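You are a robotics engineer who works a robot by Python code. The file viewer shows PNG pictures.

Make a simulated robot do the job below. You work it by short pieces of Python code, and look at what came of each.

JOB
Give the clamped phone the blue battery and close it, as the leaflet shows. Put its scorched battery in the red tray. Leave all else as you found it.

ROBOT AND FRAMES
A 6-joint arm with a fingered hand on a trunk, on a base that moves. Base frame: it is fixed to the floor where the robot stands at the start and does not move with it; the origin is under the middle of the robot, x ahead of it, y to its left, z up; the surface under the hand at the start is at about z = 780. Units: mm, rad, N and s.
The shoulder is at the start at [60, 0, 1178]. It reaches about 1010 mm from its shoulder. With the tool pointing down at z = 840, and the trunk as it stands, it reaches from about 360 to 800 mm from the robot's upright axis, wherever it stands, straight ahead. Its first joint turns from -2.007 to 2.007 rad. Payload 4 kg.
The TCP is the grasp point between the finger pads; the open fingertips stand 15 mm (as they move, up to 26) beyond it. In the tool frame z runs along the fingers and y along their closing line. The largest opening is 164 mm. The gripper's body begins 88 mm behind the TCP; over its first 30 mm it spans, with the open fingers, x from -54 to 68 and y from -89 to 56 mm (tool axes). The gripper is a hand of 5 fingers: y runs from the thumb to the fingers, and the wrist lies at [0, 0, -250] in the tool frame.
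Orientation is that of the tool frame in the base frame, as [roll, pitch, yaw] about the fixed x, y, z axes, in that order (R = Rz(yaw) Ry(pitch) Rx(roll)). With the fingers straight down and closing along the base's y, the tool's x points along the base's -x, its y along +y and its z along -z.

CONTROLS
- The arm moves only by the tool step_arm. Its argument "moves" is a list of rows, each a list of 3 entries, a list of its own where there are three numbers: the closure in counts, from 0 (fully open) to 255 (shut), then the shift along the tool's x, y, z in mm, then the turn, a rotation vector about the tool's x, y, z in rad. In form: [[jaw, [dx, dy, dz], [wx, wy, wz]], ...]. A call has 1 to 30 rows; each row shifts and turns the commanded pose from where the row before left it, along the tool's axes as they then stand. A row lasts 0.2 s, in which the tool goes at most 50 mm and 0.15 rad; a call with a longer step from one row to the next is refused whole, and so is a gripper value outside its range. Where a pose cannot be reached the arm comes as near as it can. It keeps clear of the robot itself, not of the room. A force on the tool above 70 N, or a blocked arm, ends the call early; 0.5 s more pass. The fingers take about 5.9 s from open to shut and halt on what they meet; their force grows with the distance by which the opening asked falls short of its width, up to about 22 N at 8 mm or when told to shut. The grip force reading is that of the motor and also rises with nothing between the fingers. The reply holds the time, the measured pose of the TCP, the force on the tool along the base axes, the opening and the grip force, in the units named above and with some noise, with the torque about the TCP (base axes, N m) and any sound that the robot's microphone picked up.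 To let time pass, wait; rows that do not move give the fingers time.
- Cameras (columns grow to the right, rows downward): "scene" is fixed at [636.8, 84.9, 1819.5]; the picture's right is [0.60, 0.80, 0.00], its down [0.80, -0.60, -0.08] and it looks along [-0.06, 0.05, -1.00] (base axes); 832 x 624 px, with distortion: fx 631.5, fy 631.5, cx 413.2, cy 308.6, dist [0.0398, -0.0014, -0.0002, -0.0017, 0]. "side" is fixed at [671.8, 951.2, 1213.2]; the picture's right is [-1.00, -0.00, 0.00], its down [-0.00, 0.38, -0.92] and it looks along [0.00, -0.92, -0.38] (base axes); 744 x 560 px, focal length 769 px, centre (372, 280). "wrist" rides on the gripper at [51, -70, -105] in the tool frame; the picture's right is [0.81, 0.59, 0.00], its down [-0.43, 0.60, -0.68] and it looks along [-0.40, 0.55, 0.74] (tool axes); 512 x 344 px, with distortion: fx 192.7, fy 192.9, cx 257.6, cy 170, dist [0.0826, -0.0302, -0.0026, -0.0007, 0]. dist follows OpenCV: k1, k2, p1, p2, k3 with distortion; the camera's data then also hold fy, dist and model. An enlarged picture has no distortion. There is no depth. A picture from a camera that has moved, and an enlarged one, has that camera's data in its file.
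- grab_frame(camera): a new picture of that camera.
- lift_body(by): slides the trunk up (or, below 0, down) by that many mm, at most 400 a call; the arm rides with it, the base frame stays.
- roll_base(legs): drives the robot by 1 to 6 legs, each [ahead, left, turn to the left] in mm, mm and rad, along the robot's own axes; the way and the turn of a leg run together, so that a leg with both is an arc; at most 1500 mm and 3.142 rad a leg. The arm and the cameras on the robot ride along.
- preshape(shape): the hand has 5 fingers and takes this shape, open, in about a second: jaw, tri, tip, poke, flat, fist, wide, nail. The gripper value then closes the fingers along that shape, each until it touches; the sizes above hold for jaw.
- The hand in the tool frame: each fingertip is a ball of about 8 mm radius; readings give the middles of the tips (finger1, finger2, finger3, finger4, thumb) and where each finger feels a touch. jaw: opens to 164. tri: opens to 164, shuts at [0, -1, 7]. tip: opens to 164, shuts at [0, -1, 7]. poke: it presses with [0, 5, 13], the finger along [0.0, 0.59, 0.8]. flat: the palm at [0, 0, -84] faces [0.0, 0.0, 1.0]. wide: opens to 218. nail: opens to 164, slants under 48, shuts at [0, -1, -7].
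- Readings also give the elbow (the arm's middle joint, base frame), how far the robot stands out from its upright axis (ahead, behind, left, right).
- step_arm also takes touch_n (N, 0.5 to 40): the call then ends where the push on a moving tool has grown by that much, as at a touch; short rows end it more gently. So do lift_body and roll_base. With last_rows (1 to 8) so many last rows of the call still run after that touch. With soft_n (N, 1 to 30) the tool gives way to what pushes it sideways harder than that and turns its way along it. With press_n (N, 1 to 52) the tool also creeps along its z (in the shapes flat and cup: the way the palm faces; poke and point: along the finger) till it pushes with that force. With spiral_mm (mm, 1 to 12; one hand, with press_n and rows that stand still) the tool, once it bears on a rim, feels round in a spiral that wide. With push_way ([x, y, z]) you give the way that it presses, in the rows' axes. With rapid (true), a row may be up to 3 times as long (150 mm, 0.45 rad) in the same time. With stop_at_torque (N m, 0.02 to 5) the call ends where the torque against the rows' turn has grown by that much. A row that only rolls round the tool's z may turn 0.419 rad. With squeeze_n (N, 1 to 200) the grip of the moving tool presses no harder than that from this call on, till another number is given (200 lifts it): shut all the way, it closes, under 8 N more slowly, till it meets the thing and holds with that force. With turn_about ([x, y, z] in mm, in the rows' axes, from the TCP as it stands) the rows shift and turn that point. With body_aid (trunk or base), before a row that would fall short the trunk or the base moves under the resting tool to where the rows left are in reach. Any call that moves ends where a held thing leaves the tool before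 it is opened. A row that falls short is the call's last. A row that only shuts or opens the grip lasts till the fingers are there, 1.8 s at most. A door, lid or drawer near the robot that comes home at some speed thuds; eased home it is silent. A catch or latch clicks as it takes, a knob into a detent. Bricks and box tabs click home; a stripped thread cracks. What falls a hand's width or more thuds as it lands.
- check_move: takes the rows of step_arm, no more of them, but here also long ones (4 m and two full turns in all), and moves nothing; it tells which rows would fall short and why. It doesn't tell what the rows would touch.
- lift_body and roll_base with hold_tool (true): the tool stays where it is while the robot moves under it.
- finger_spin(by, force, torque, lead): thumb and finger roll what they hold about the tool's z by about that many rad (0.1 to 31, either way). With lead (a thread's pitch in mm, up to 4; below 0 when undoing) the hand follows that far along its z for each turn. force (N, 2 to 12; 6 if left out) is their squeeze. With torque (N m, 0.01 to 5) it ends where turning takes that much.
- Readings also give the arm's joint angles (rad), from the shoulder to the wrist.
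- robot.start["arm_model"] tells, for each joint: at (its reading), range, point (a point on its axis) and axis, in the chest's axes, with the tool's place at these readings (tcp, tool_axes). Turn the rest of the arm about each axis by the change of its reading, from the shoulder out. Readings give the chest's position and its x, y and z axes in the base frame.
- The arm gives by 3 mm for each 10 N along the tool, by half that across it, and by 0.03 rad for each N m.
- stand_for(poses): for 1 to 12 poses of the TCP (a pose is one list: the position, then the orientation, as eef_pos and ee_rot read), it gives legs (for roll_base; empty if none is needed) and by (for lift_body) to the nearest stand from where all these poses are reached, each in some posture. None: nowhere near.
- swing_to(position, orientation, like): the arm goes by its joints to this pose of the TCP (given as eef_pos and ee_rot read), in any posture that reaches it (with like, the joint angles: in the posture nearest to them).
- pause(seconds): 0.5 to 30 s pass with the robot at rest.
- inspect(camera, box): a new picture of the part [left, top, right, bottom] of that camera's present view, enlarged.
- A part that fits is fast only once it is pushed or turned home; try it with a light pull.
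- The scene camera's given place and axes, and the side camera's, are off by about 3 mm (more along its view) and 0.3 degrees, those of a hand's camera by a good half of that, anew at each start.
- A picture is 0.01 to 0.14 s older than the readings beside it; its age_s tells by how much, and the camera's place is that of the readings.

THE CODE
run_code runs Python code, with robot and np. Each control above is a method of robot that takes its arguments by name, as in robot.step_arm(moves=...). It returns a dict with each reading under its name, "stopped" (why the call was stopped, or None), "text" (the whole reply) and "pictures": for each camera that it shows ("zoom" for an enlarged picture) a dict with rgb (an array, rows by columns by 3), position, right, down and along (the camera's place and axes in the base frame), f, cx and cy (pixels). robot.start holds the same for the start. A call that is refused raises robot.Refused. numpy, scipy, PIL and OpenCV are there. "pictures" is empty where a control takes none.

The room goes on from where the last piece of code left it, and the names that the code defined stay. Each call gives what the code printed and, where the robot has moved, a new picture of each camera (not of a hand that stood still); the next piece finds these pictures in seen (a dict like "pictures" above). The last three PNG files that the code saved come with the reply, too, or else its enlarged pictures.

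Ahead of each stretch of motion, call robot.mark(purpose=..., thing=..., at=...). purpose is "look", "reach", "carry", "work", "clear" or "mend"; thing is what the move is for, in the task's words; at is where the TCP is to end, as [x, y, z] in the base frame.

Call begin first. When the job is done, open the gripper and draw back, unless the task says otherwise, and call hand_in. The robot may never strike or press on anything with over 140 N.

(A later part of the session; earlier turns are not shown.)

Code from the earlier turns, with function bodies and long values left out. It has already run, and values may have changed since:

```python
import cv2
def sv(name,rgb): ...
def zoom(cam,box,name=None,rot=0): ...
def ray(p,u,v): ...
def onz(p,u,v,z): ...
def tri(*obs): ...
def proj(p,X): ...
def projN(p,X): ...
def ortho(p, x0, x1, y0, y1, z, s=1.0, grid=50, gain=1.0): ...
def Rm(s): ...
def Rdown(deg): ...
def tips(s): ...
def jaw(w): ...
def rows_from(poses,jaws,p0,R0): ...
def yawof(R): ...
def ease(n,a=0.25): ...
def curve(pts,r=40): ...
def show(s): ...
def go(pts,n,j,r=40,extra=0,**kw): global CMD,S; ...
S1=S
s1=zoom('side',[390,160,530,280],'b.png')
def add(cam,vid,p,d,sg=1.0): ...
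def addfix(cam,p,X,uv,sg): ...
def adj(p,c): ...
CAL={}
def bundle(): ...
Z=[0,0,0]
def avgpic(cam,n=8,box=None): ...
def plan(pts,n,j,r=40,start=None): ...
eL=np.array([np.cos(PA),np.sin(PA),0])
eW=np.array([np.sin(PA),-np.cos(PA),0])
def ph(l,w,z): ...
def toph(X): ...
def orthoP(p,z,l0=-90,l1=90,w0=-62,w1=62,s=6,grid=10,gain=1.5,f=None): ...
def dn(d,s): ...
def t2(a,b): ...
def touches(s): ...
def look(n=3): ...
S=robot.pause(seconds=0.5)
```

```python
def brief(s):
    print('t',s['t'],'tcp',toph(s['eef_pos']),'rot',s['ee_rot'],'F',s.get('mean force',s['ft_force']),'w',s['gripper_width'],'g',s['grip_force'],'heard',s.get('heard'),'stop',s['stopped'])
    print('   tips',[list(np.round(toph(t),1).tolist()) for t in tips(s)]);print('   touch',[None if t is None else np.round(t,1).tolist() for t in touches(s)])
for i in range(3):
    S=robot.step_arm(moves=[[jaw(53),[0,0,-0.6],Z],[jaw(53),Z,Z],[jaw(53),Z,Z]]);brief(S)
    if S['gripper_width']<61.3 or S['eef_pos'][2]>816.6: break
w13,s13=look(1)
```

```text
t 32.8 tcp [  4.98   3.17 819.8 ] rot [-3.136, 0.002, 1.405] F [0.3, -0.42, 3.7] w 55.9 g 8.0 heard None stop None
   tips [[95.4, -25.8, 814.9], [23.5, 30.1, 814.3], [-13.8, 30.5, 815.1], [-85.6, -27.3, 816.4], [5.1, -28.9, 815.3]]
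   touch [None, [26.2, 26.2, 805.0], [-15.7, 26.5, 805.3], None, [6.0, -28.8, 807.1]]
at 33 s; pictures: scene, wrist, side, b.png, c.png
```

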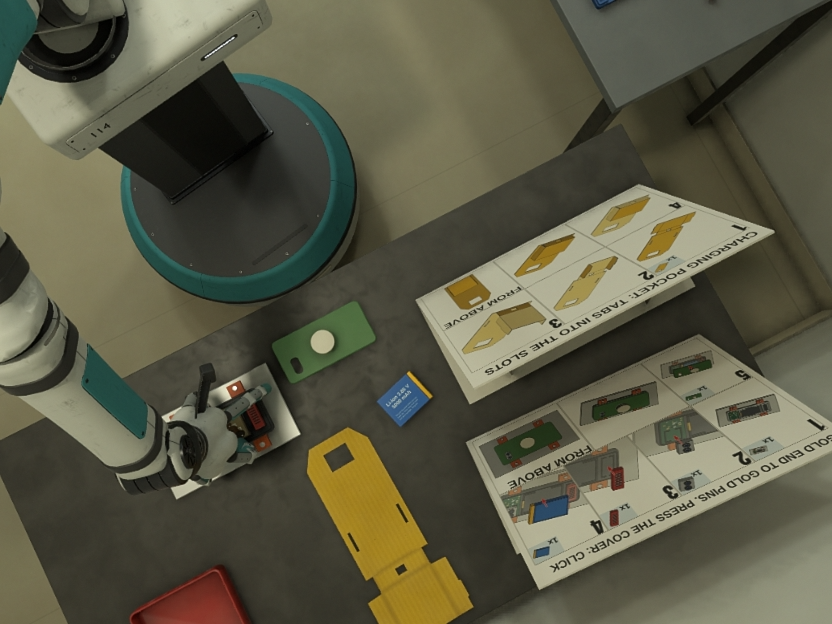

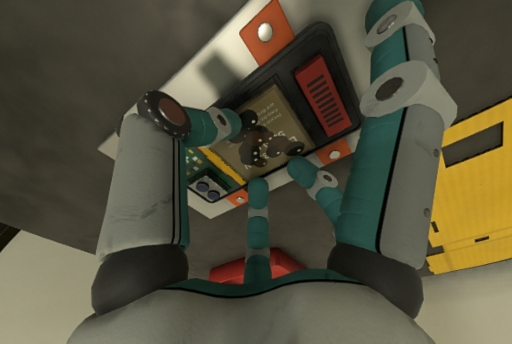

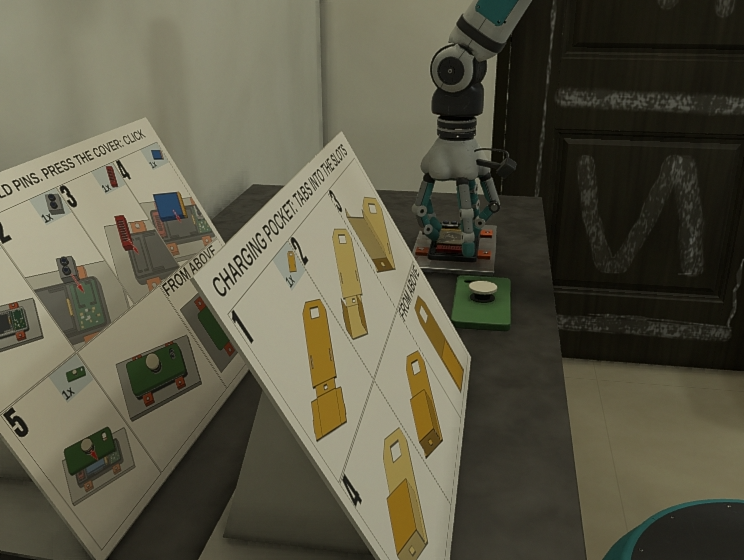

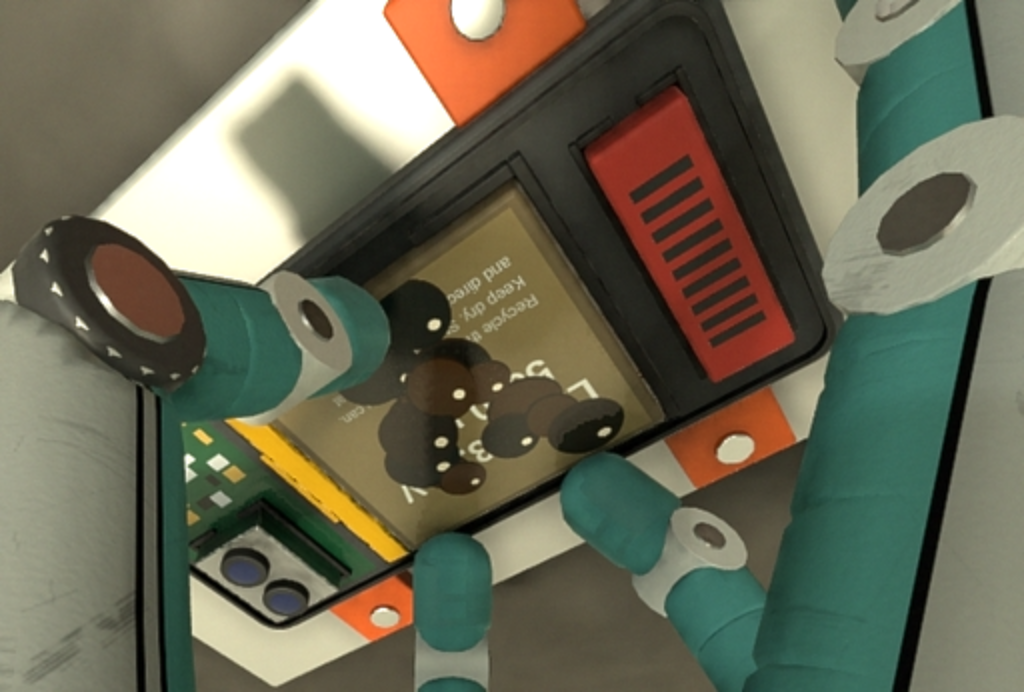

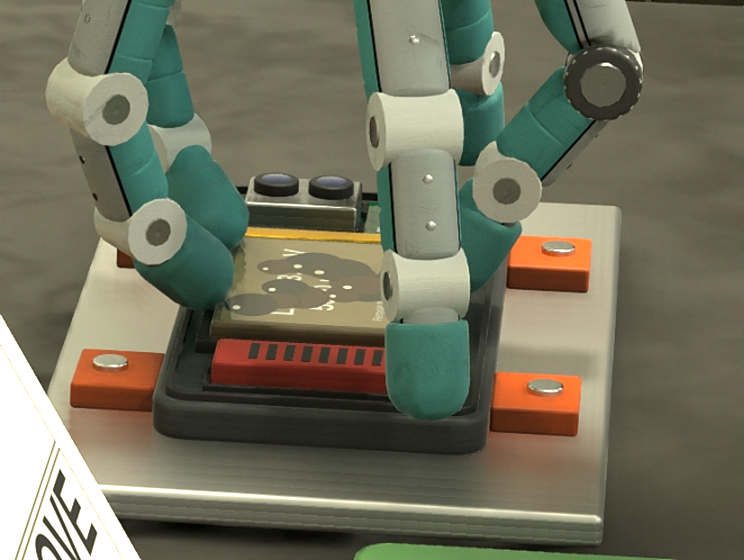

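```python
t=ph(5.5,4.1,815.5)
robot.mark(purpose='mend',thing="scorched battery",at=[float(x) for x in t])
j=jaw(63)
S=robot.step_arm(moves=[[j,Z,Z]]);brief(S)
d=Rm(S).T@(ph(5.5,4.0,816.3)-np.array(S['eef_pos']));print(d)
S=robot.step_arm(moves=[[j,[float(x) for x in d/2],Z]]*2+[[j,Z,Z]]);brief(S)
S=robot.step_arm(moves=[[j,Z,Z]]*3,press_n=3);brief(S)
w14,s14=look(1)
```

```text
t 34.3 tcp [  4.81   3.4  819.5 ] rot [-3.14, 0.001, 1.404] F [0.32, -0.63, 0.69] w 62.6 g 0.0 heard None stop None
   tips [[118.6, -33.7, 830.4], [27.3, 35.4, 811.9], [-19.5, 35.2, 812.5], [-107.2, -32.5, 830.4], [4.6, -36.4, 812.2]]
   touch []
[0.69 0.6  3.2 ]
t 35.4 tcp [  4.88   5.01 817.2 ] rot [3.136, 0.004, 1.407] F [-1.0, -0.5, 6.0] w 64.2 g 0.0 heard None stop None
   tips [[118.6, -32.5, 827.5], [27.4, 35.7, 810.7], [-18.0, 36.1, 811.8], [-107.7, -30.5, 829.2], [5.1, -34.5, 811.2]]
   touch [None, [29.9, 32.4, 802.0], [-21.4, 33.4, 802.6], None, [5.2, -28.8, 807.0]]
t 36.3 tcp [  5.32   5.85 817.6 ] rot [3.141, 0.006, 1.404] F [-1.5, -0.28, 4.96] w 63.6 g 0.1 heard None stop None
   tips [[119.2, -31.2, 827.9], [28.3, 39.9, 810.5], [-18.6, 38.1, 810.8], [-107.1, -30.0, 830.0], [5.9, -33.3, 811.6]]
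   touch [None, None, [-20.8, 34.8, 801.2], None, [5.0, -29.2, 806.6]]
at 36 s; pictures: scene, wrist, side, b.png, c.png
```

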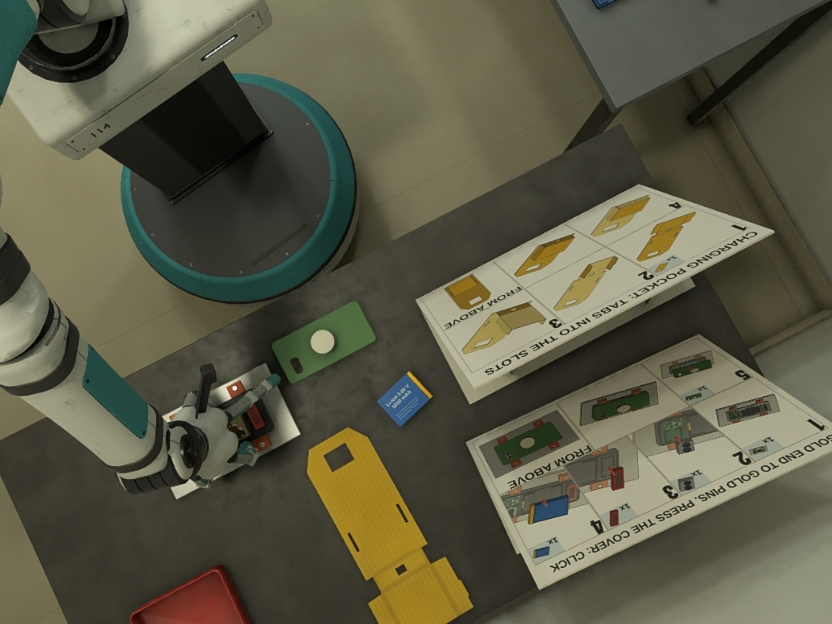

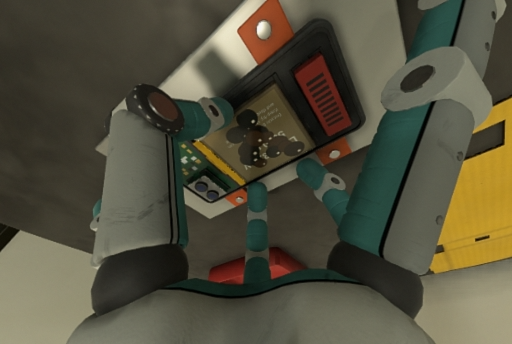

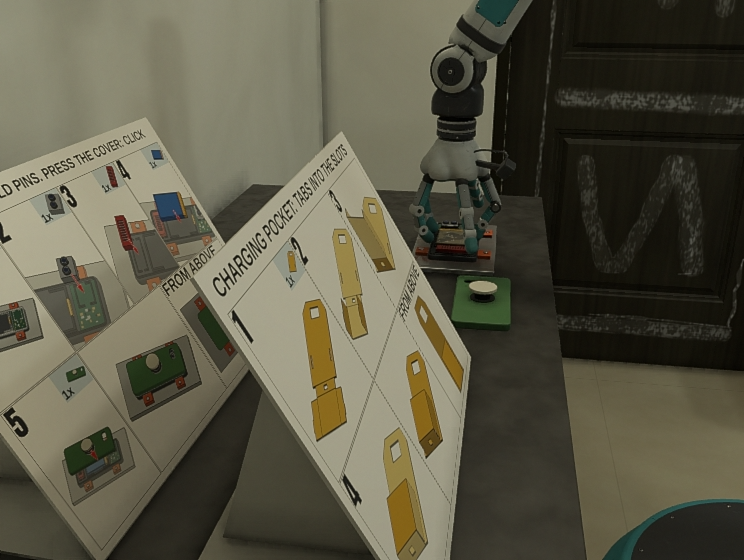

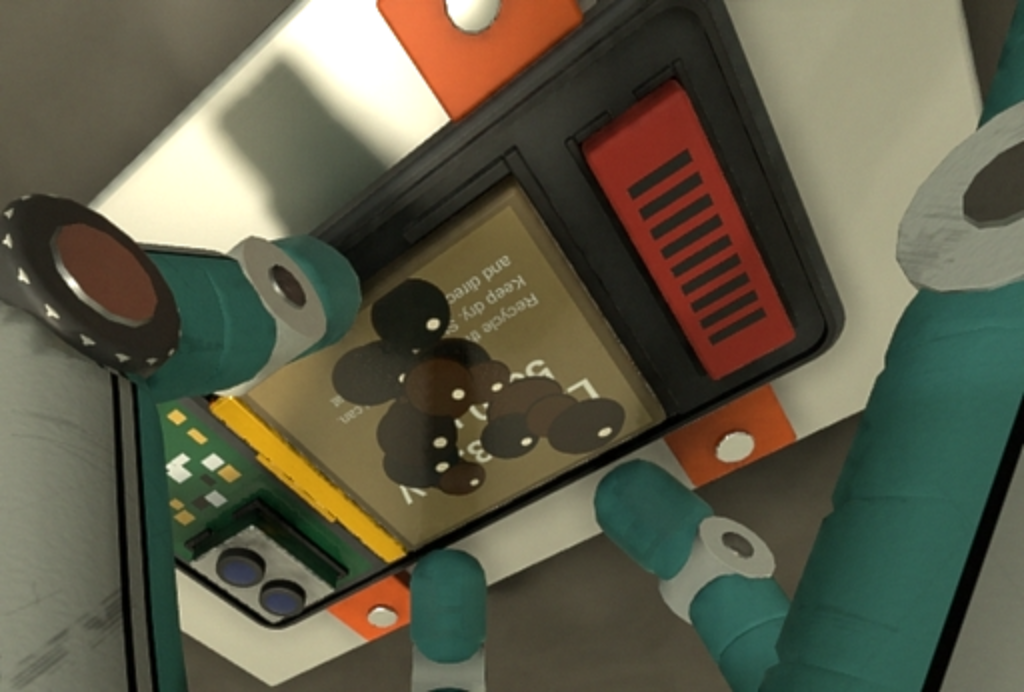

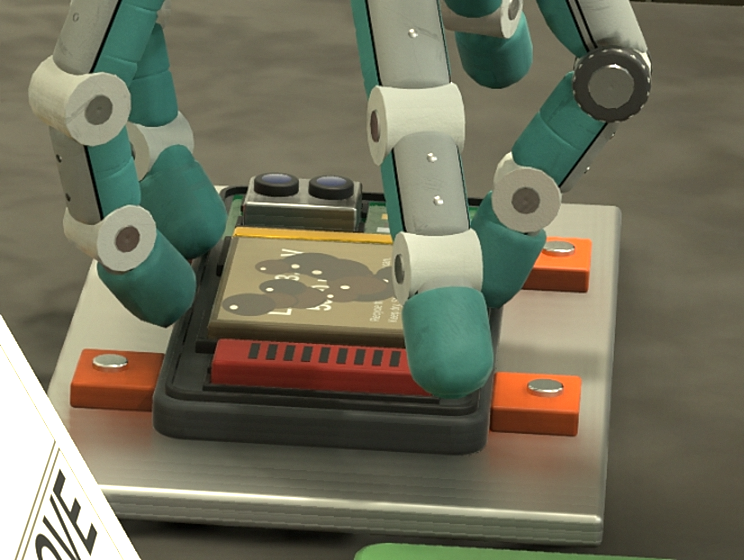

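```python
def dph(dl,dw,dz): return [float(x) for x in Rm(S).T@(dl*eL+dw*eW+np.array([0,0,dz]))]
S=robot.step_arm(moves=[[j,dph(0,-1.0,2.0),Z],[j,dph(0,-2.2,0.5),Z],[j,Z,Z],[j,Z,Z]]);brief(S)
```

```text
t 37.2 tcp [  5.47   0.66 819.5 ] rot [3.14, 0.002, 1.406] F [-0.16, -0.22, 0.36] w 63.6 g 0.1 heard None stop None
   tips [[119.2, -36.7, 830.2], [28.3, 32.7, 812.7], [-17.0, 32.5, 814.3], [-107.1, -34.9, 831.4], [5.0, -39.0, 813.7]]
   touch []
at 37 s; pictures: scene, wrist, side
```

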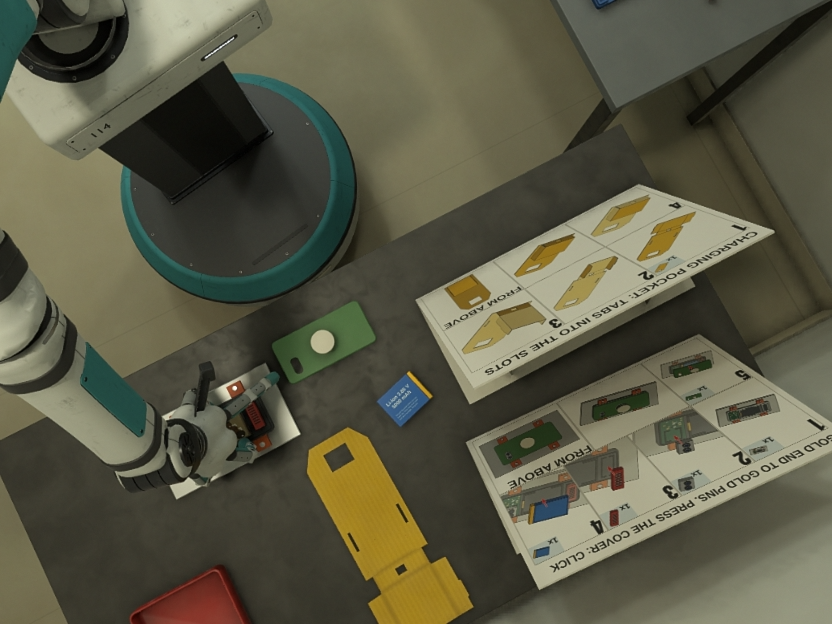

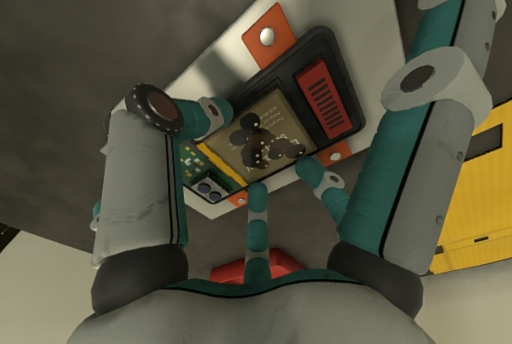

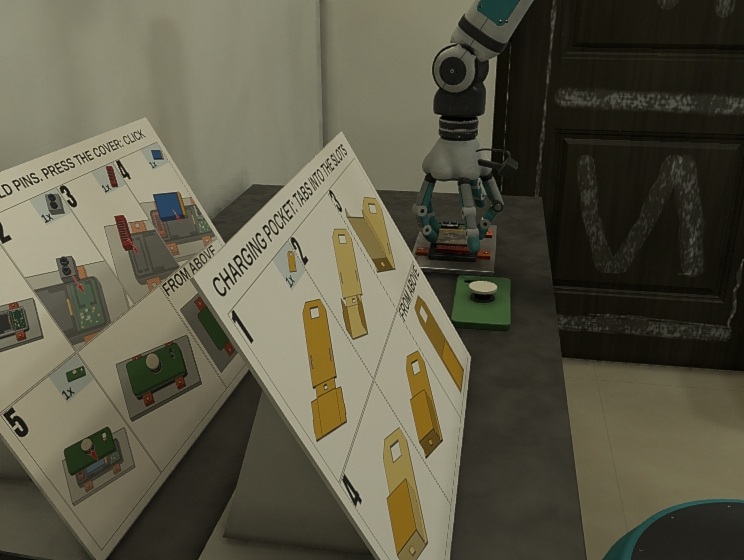

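```python
S=robot.step_arm(moves=[[j,dph(0,0.3,-1.7),[-0.007,0,0]],[j,dph(0,0.2,-1.7),[-0.007,0,0]],[j,Z,Z],[j,Z,Z]]);brief(S)
w15,s15=look(1)
```

```text
t 38.3 tcp [  5.49   1.97 817.4 ] rot [3.126, -0.004, 1.406] F [0.34, 0.75, 3.93] w 64.4 g 0.1 heard None stop None
   tips [[119.2, -35.5, 828.3], [28.0, 33.3, 812.0], [-16.9, 33.9, 812.5], [-107.1, -33.8, 828.1], [5.0, -37.6, 811.1]]
   touch [None, [27.6, 33.3, 802.8], [-18.7, 32.5, 803.2], None, None]
at 38 s; pictures: scene, wrist, side, b.png, c.png
```

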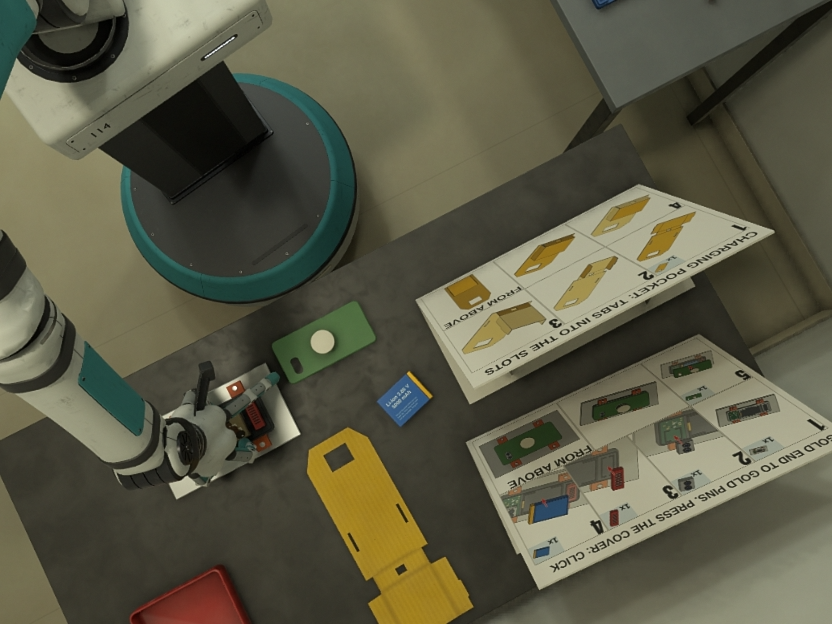

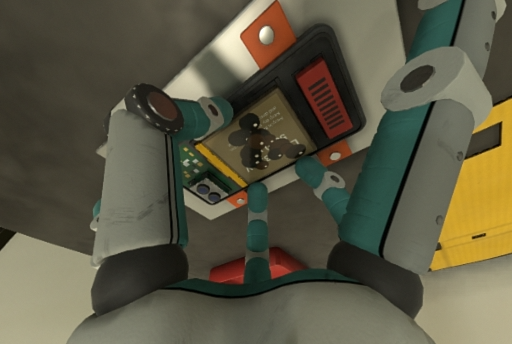

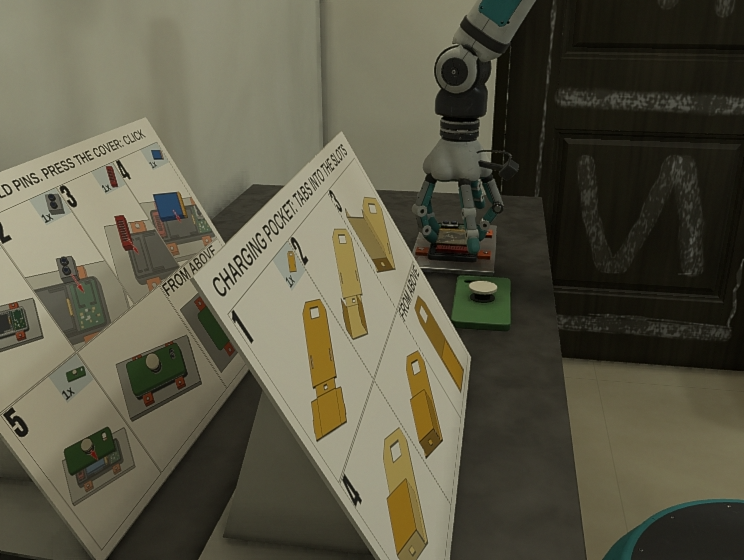

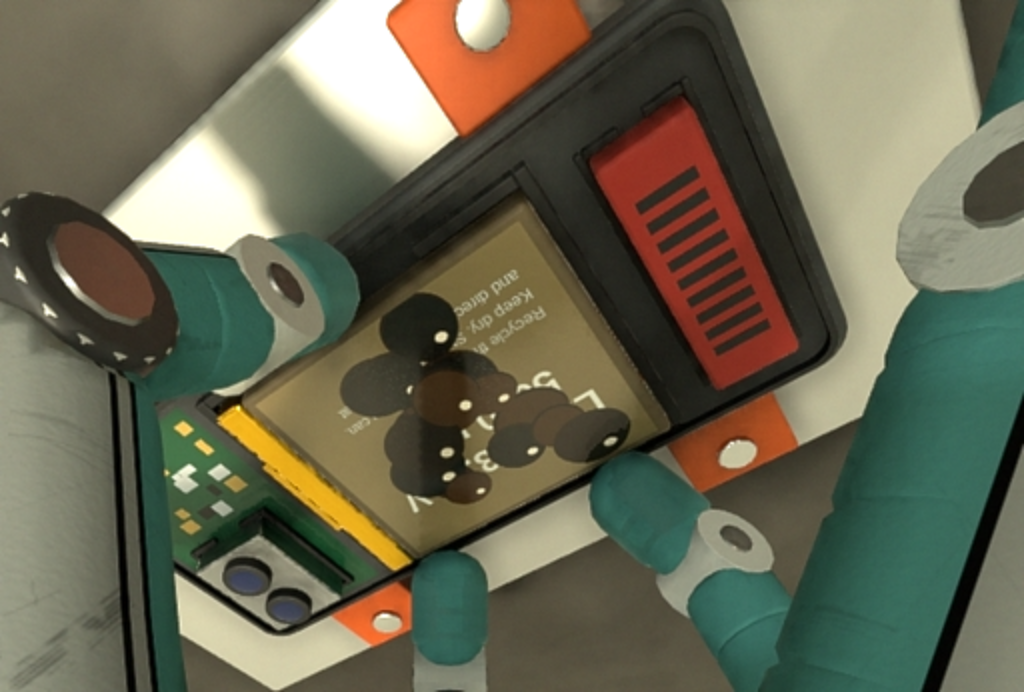

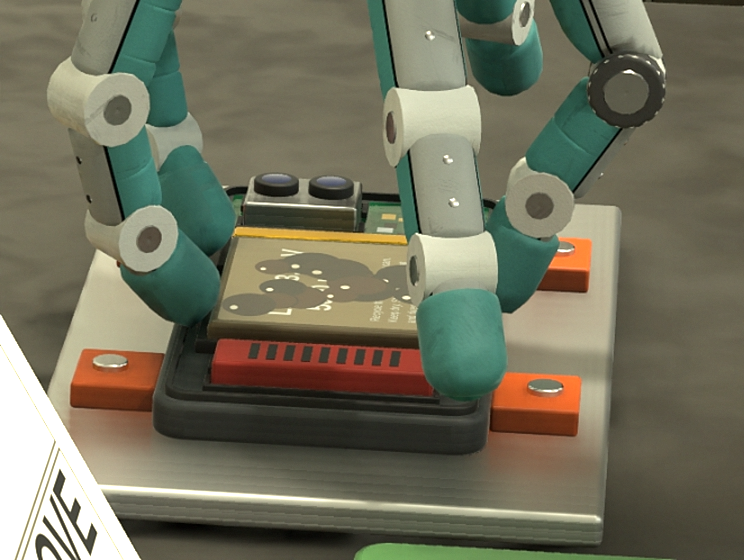

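```python
S=robot.step_arm(moves=[[j,Z,[-0.02,0,0]],[j,Z,Z]],turn_about=[0,32,15]);brief(S)
S=robot.step_arm(moves=[[jaw(52),Z,Z],[jaw(52),Z,Z]],squeeze_n=6);brief(S)
w16,s16=look(1)
```

```text
t 39.0 tcp [  5.21   2.12 817.3 ] rot [3.103, 0.0, 1.404] F [0.5, 1.1, 4.7] w 63.4 g 0.1 heard None stop None
   tips [[119.0, -35.4, 826.8], [28.4, 35.8, 811.6], [-17.9, 34.1, 811.2], [-107.3, -34.1, 827.6], [4.8, -37.3, 810.1]]
   touch [None, [29.8, 32.7, 802.2], [-18.5, 33.0, 803.0], None, [5.1, -36.7, 802.9]]
t 40.3 tcp [  5.23   1.61 815.9 ] rot [3.107, 0.0, 1.402] F [0.17, -0.4, 3.91] w 59.7 g 5.9 heard None stop None
   tips [[106.6, -31.1, 815.8], [26.5, 31.8, 810.0], [-16.1, 31.7, 810.5], [-97.1, -31.8, 816.9], [4.8, -36.3, 808.8]]
   touch [None, [28.3, 28.5, 801.6], [-17.0, 29.4, 801.9], None, [7.0, -35.8, 800.2]]
at 40 s; pictures: scene, wrist, side, b.png, c.png
```

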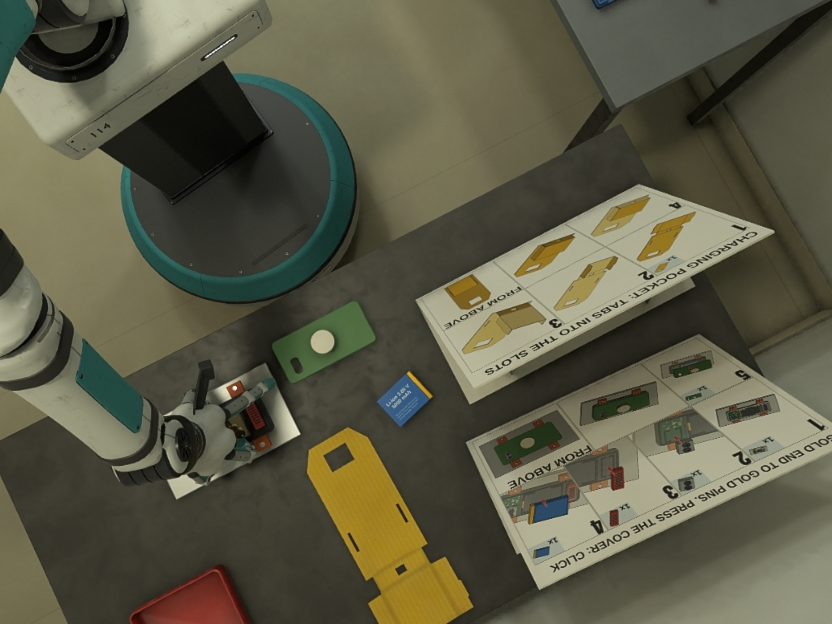

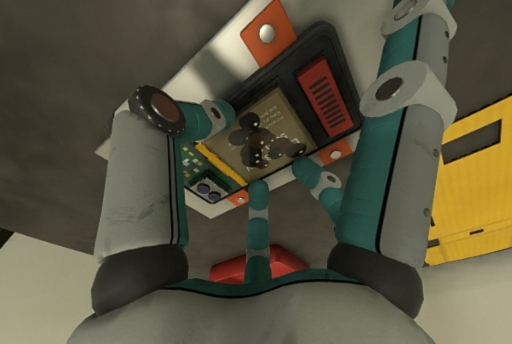

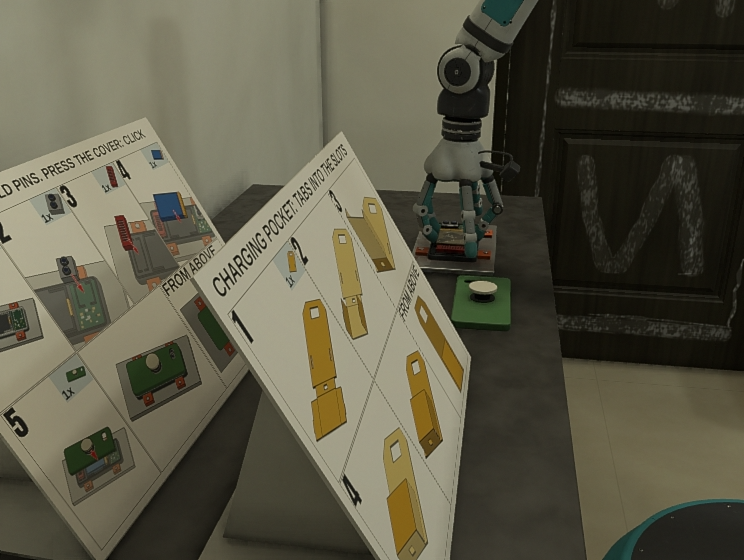

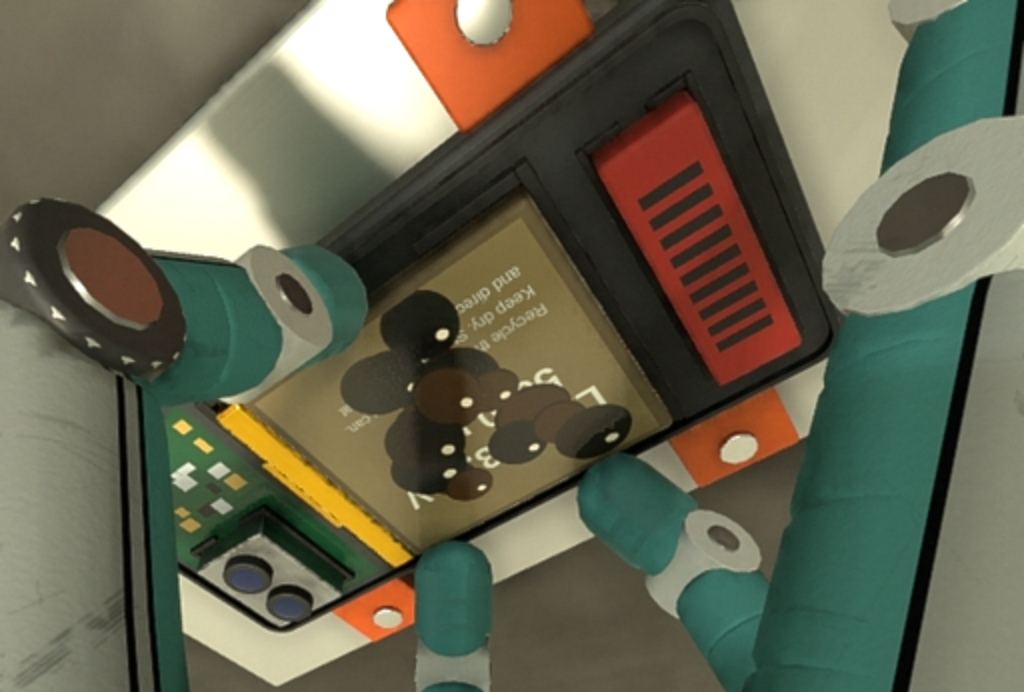

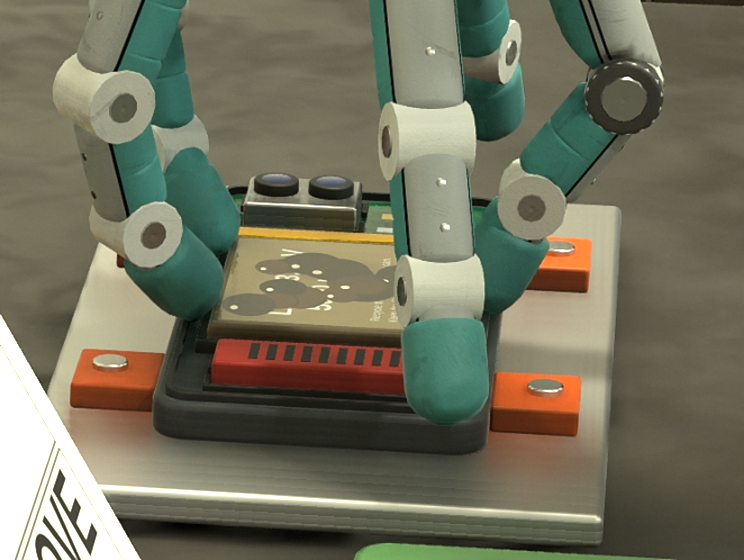

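```python
jj=jaw(52)
S=robot.step_arm(moves=[[jj,Z,[0.01,0,0]],[jj,Z,[0.01,0,0]],[jj,Z,Z],[jj,Z,Z]],turn_about=[0,30,14]);brief(S)
w17,s17=look(1)
```

```text
t 41.3 tcp [  5.5    2.07 816.  ] rot [3.121, 0.0, 1.406] F [0.58, -2.17, 2.62] w 59.7 g 5.9 heard None stop None
   tips [[96.0, -26.5, 811.1], [26.9, 32.1, 809.7], [-14.1, 32.6, 811.0], [-83.2, -26.7, 810.2], [4.9, -35.9, 809.4]]
   touch [None, [27.3, 29.2, 801.4], [-16.3, 30.4, 801.5], None, [6.0, -36.0, 802.3]]
at 41 s; pictures: scene, wrist, side, b.png, c.png
```

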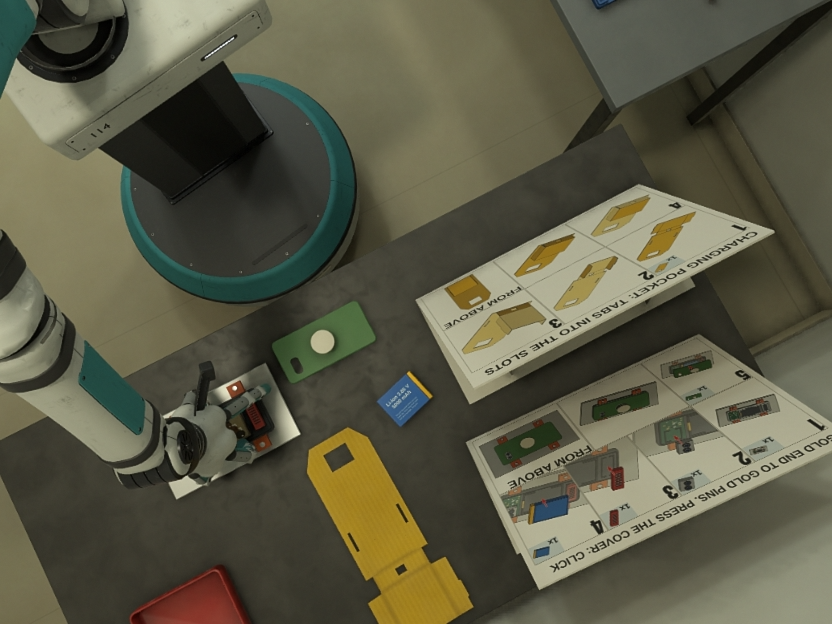

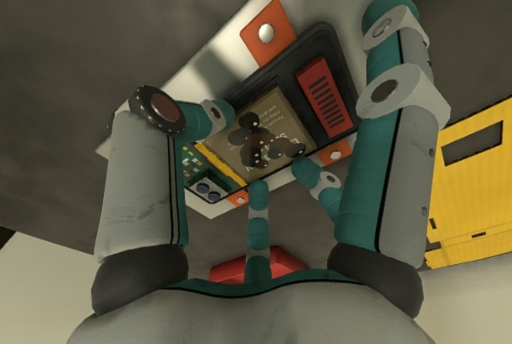

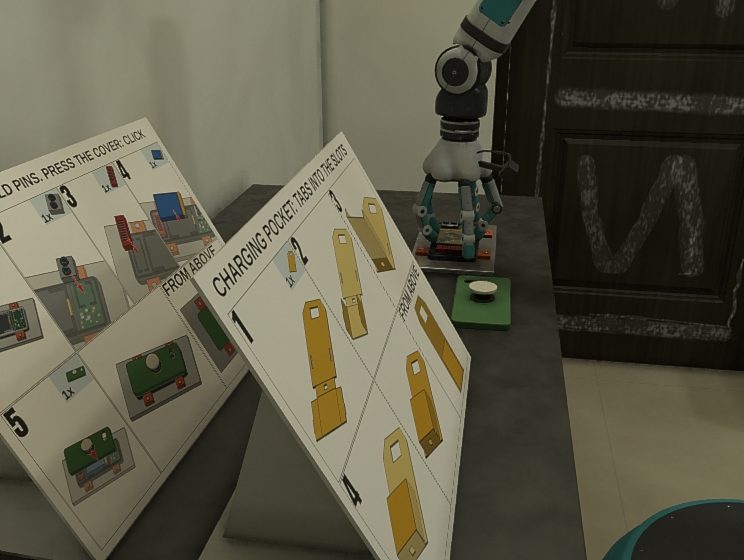

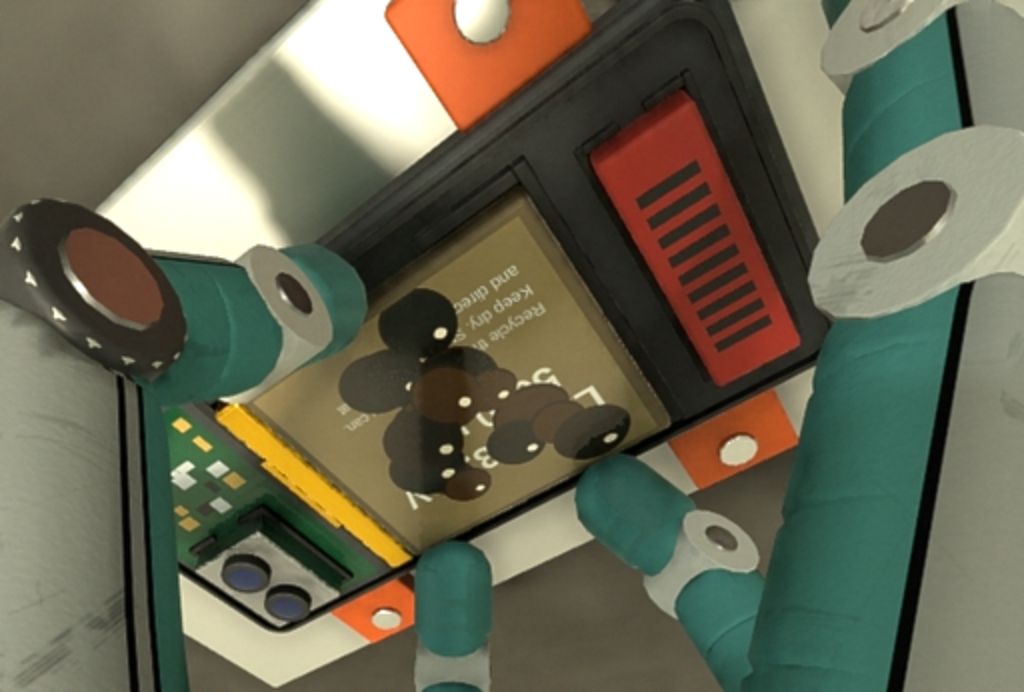

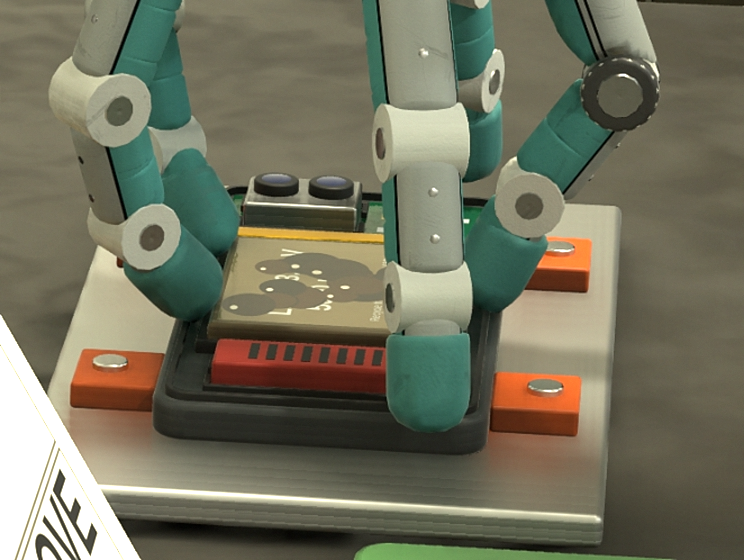

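```python
for i in range(2):
    S=robot.step_arm(moves=[[jj,Z,[0.008,0,0]],[jj,Z,[0.008,0,0]],[jj,Z,Z],[jj,Z,Z]],turn_about=[0,30,14]);brief(S)
    if S['gripper_width']<59: break
w18,s18=look(1)
```

```text
t 42.2 tcp [  5.78   3.14 816.1 ] rot [3.139, 0.001, 1.403] F [1.12, -0.84, 3.03] w 59.3 g 5.8 heard None stop None
   tips [[96.4, -25.2, 811.6], [25.7, 33.4, 810.5], [-13.9, 33.5, 810.6], [-82.8, -26.0, 810.9], [5.8, -32.2, 809.9]]
   touch [None, [27.2, 30.5, 802.1], [-15.8, 30.7, 801.1], None, [5.9, -28.8, 805.8]]
t 43.2 tcp [  5.01   3.98 818.  ] rot [-3.127, 0.0, 1.403] F [3.77, -1.41, 2.98] w 57.7 g 5.5 heard None stop None
   tips [[95.6, -24.4, 814.1], [24.9, 34.2, 811.9], [-14.7, 34.2, 812.0], [-83.6, -25.2, 813.2], [4.9, -28.0, 814.2]]
   touch [None, [26.8, 30.1, 802.8], [-17.4, 31.1, 802.6], None, [4.9, -28.3, 806.3]]
at 43 s; pictures: scene, wrist, side, b.png, c.png
```

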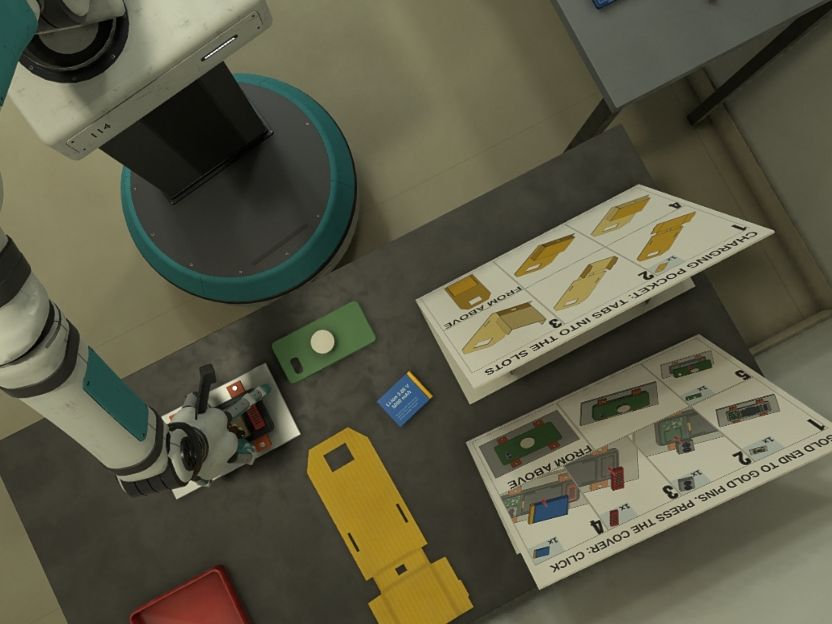

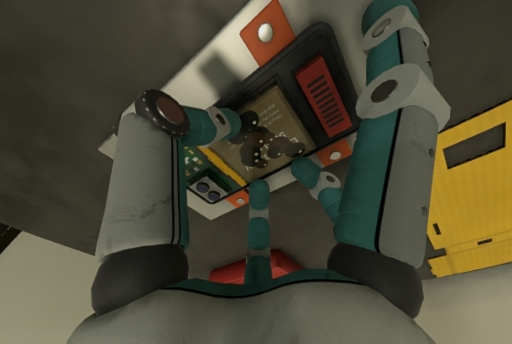

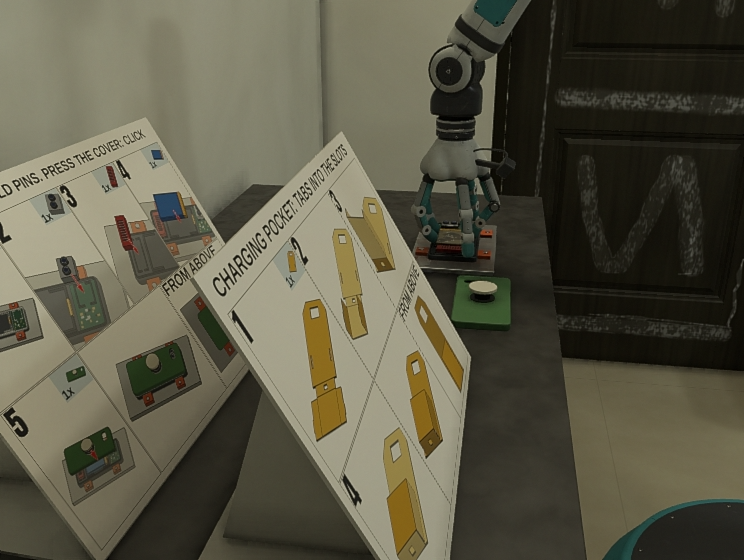

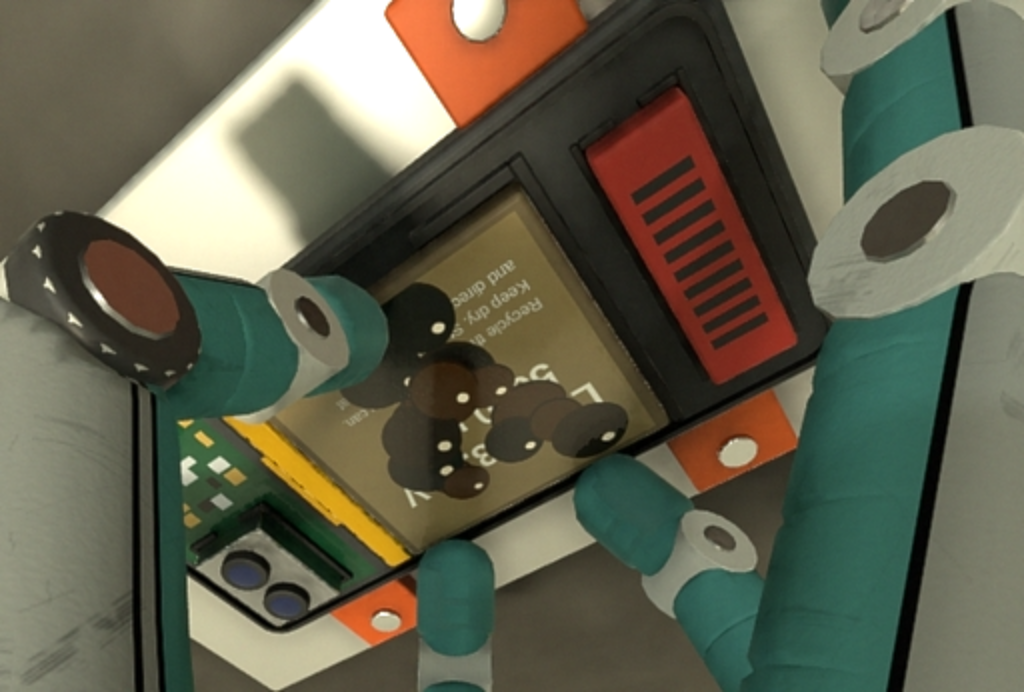

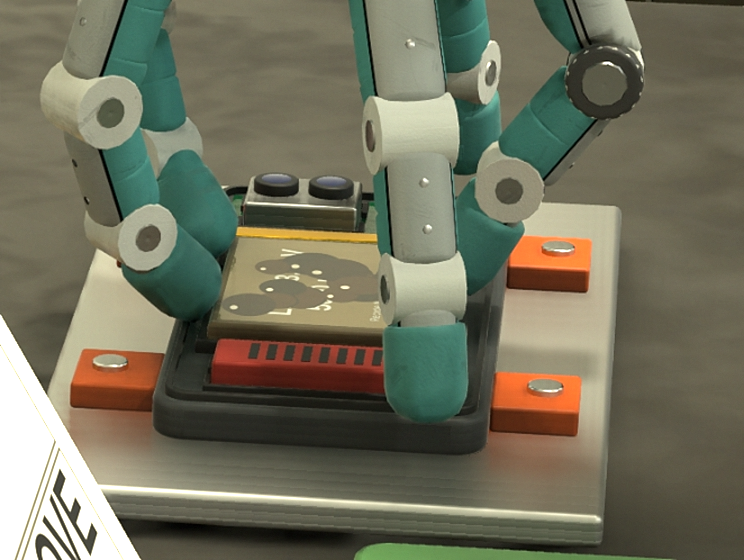

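```python
def big(p,g=2.0,f=2): return cv2.resize(np.clip(255*(p['rgb']/255.*g)**0.8,0,255).astype(np.uint8),None,fx=f,fy=f,interpolation=cv2.INTER_CUBIC)
def mark_pts(im,p,X,f,col):
    for u,v in projN(p,X): cv2.circle(im,(int((u+.5)*f),int((v+.5)*f)),3,col,-1)
def touchW(s): return [np.array(s['eef_pos'])+Rm(s)@np.array(t) for t in s.get('touch',[]) if t is not None]
a=avgpic('wrist',6,[240,145,335,209]);im=big(a);mark_pts(im,adj(a,CAL['wrist']),tips(S),2,(255,0,0));mark_pts(im,adj(a,CAL['wrist']),touchW(S),2,(255,255,0));sv('a.png',im)
b=avgpic('side',6,[415,225,465,263]);im=big(b,2,1.4);mark_pts(im,adj(b,CAL['side']),tips(S),1.4,(255,0,0));mark_pts(im,adj(b,CAL['side']),touchW(S),1.4,(255,255,0));sv('b.png',im)
im=big(s1,1.5,4);mark_pts(im,adj(s1,CAL['side']),tips(S1),4,(255,0,0));sv('c.png',im[250:900,750:2250])
```

```text
at 43 s; pictures: a.png, b.png, c.png
```

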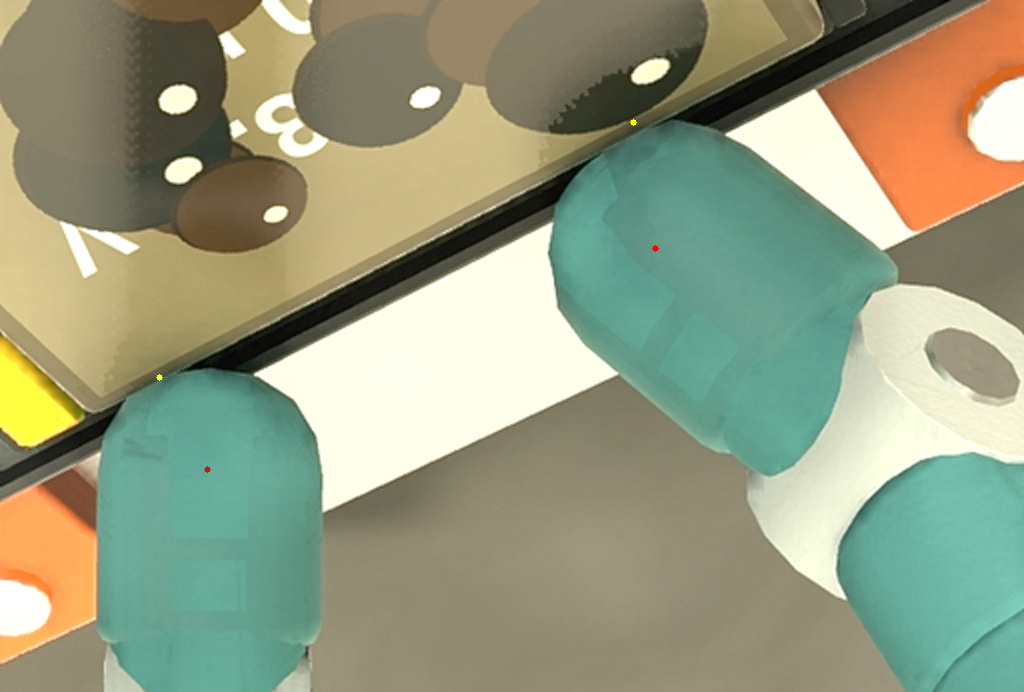

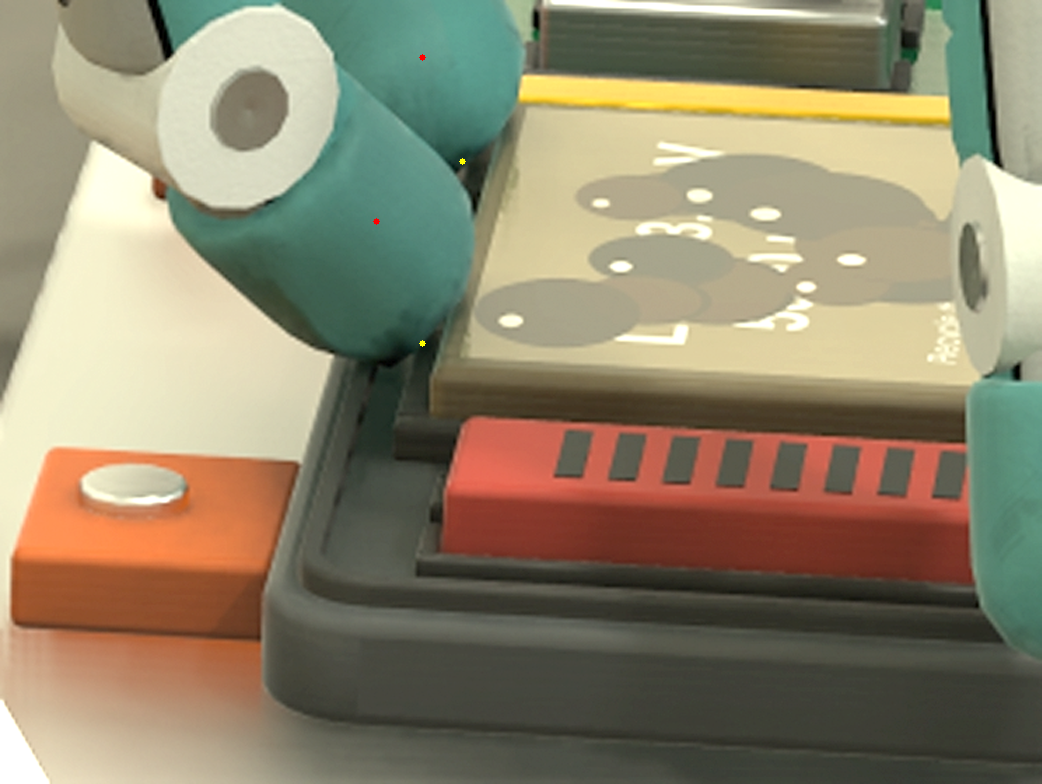

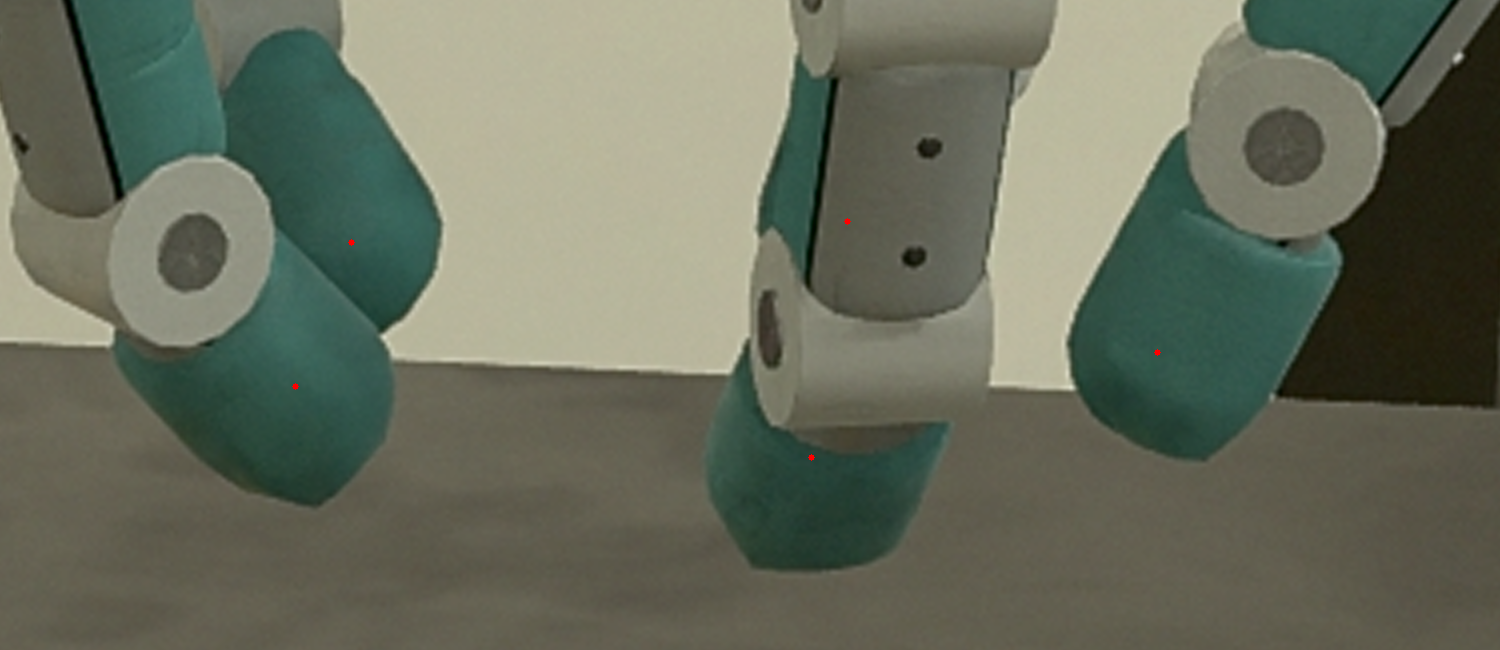

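```python
S=robot.step_arm(moves=[[jj,[0,0.7,0],[-0.01,0,0]],[jj,[0,0.7,0],[-0.01,0,0]],[jj,Z,Z],[jj,Z,Z]],turn_about=[0,-32,12]);brief(S)
w19,s19=look(1)
```

```text
t 44.5 tcp [  5.68   3.77 819.5 ] rot [3.141, -0.001, 1.403] F [1.02, -0.83, 3.77] w 55.8 g 6.0 heard None stop None
   tips [[96.1, -24.6, 815.3], [25.0, 30.8, 813.0], [-12.5, 30.9, 812.7], [-84.7, -25.3, 814.9], [5.6, -28.1, 815.2]]
   touch [None, [26.8, 26.9, 804.5], [-15.0, 27.3, 806.6], None, [5.9, -28.1, 808.1]]
at 44 s; pictures: scene, wrist, side, b.png, c.png
```

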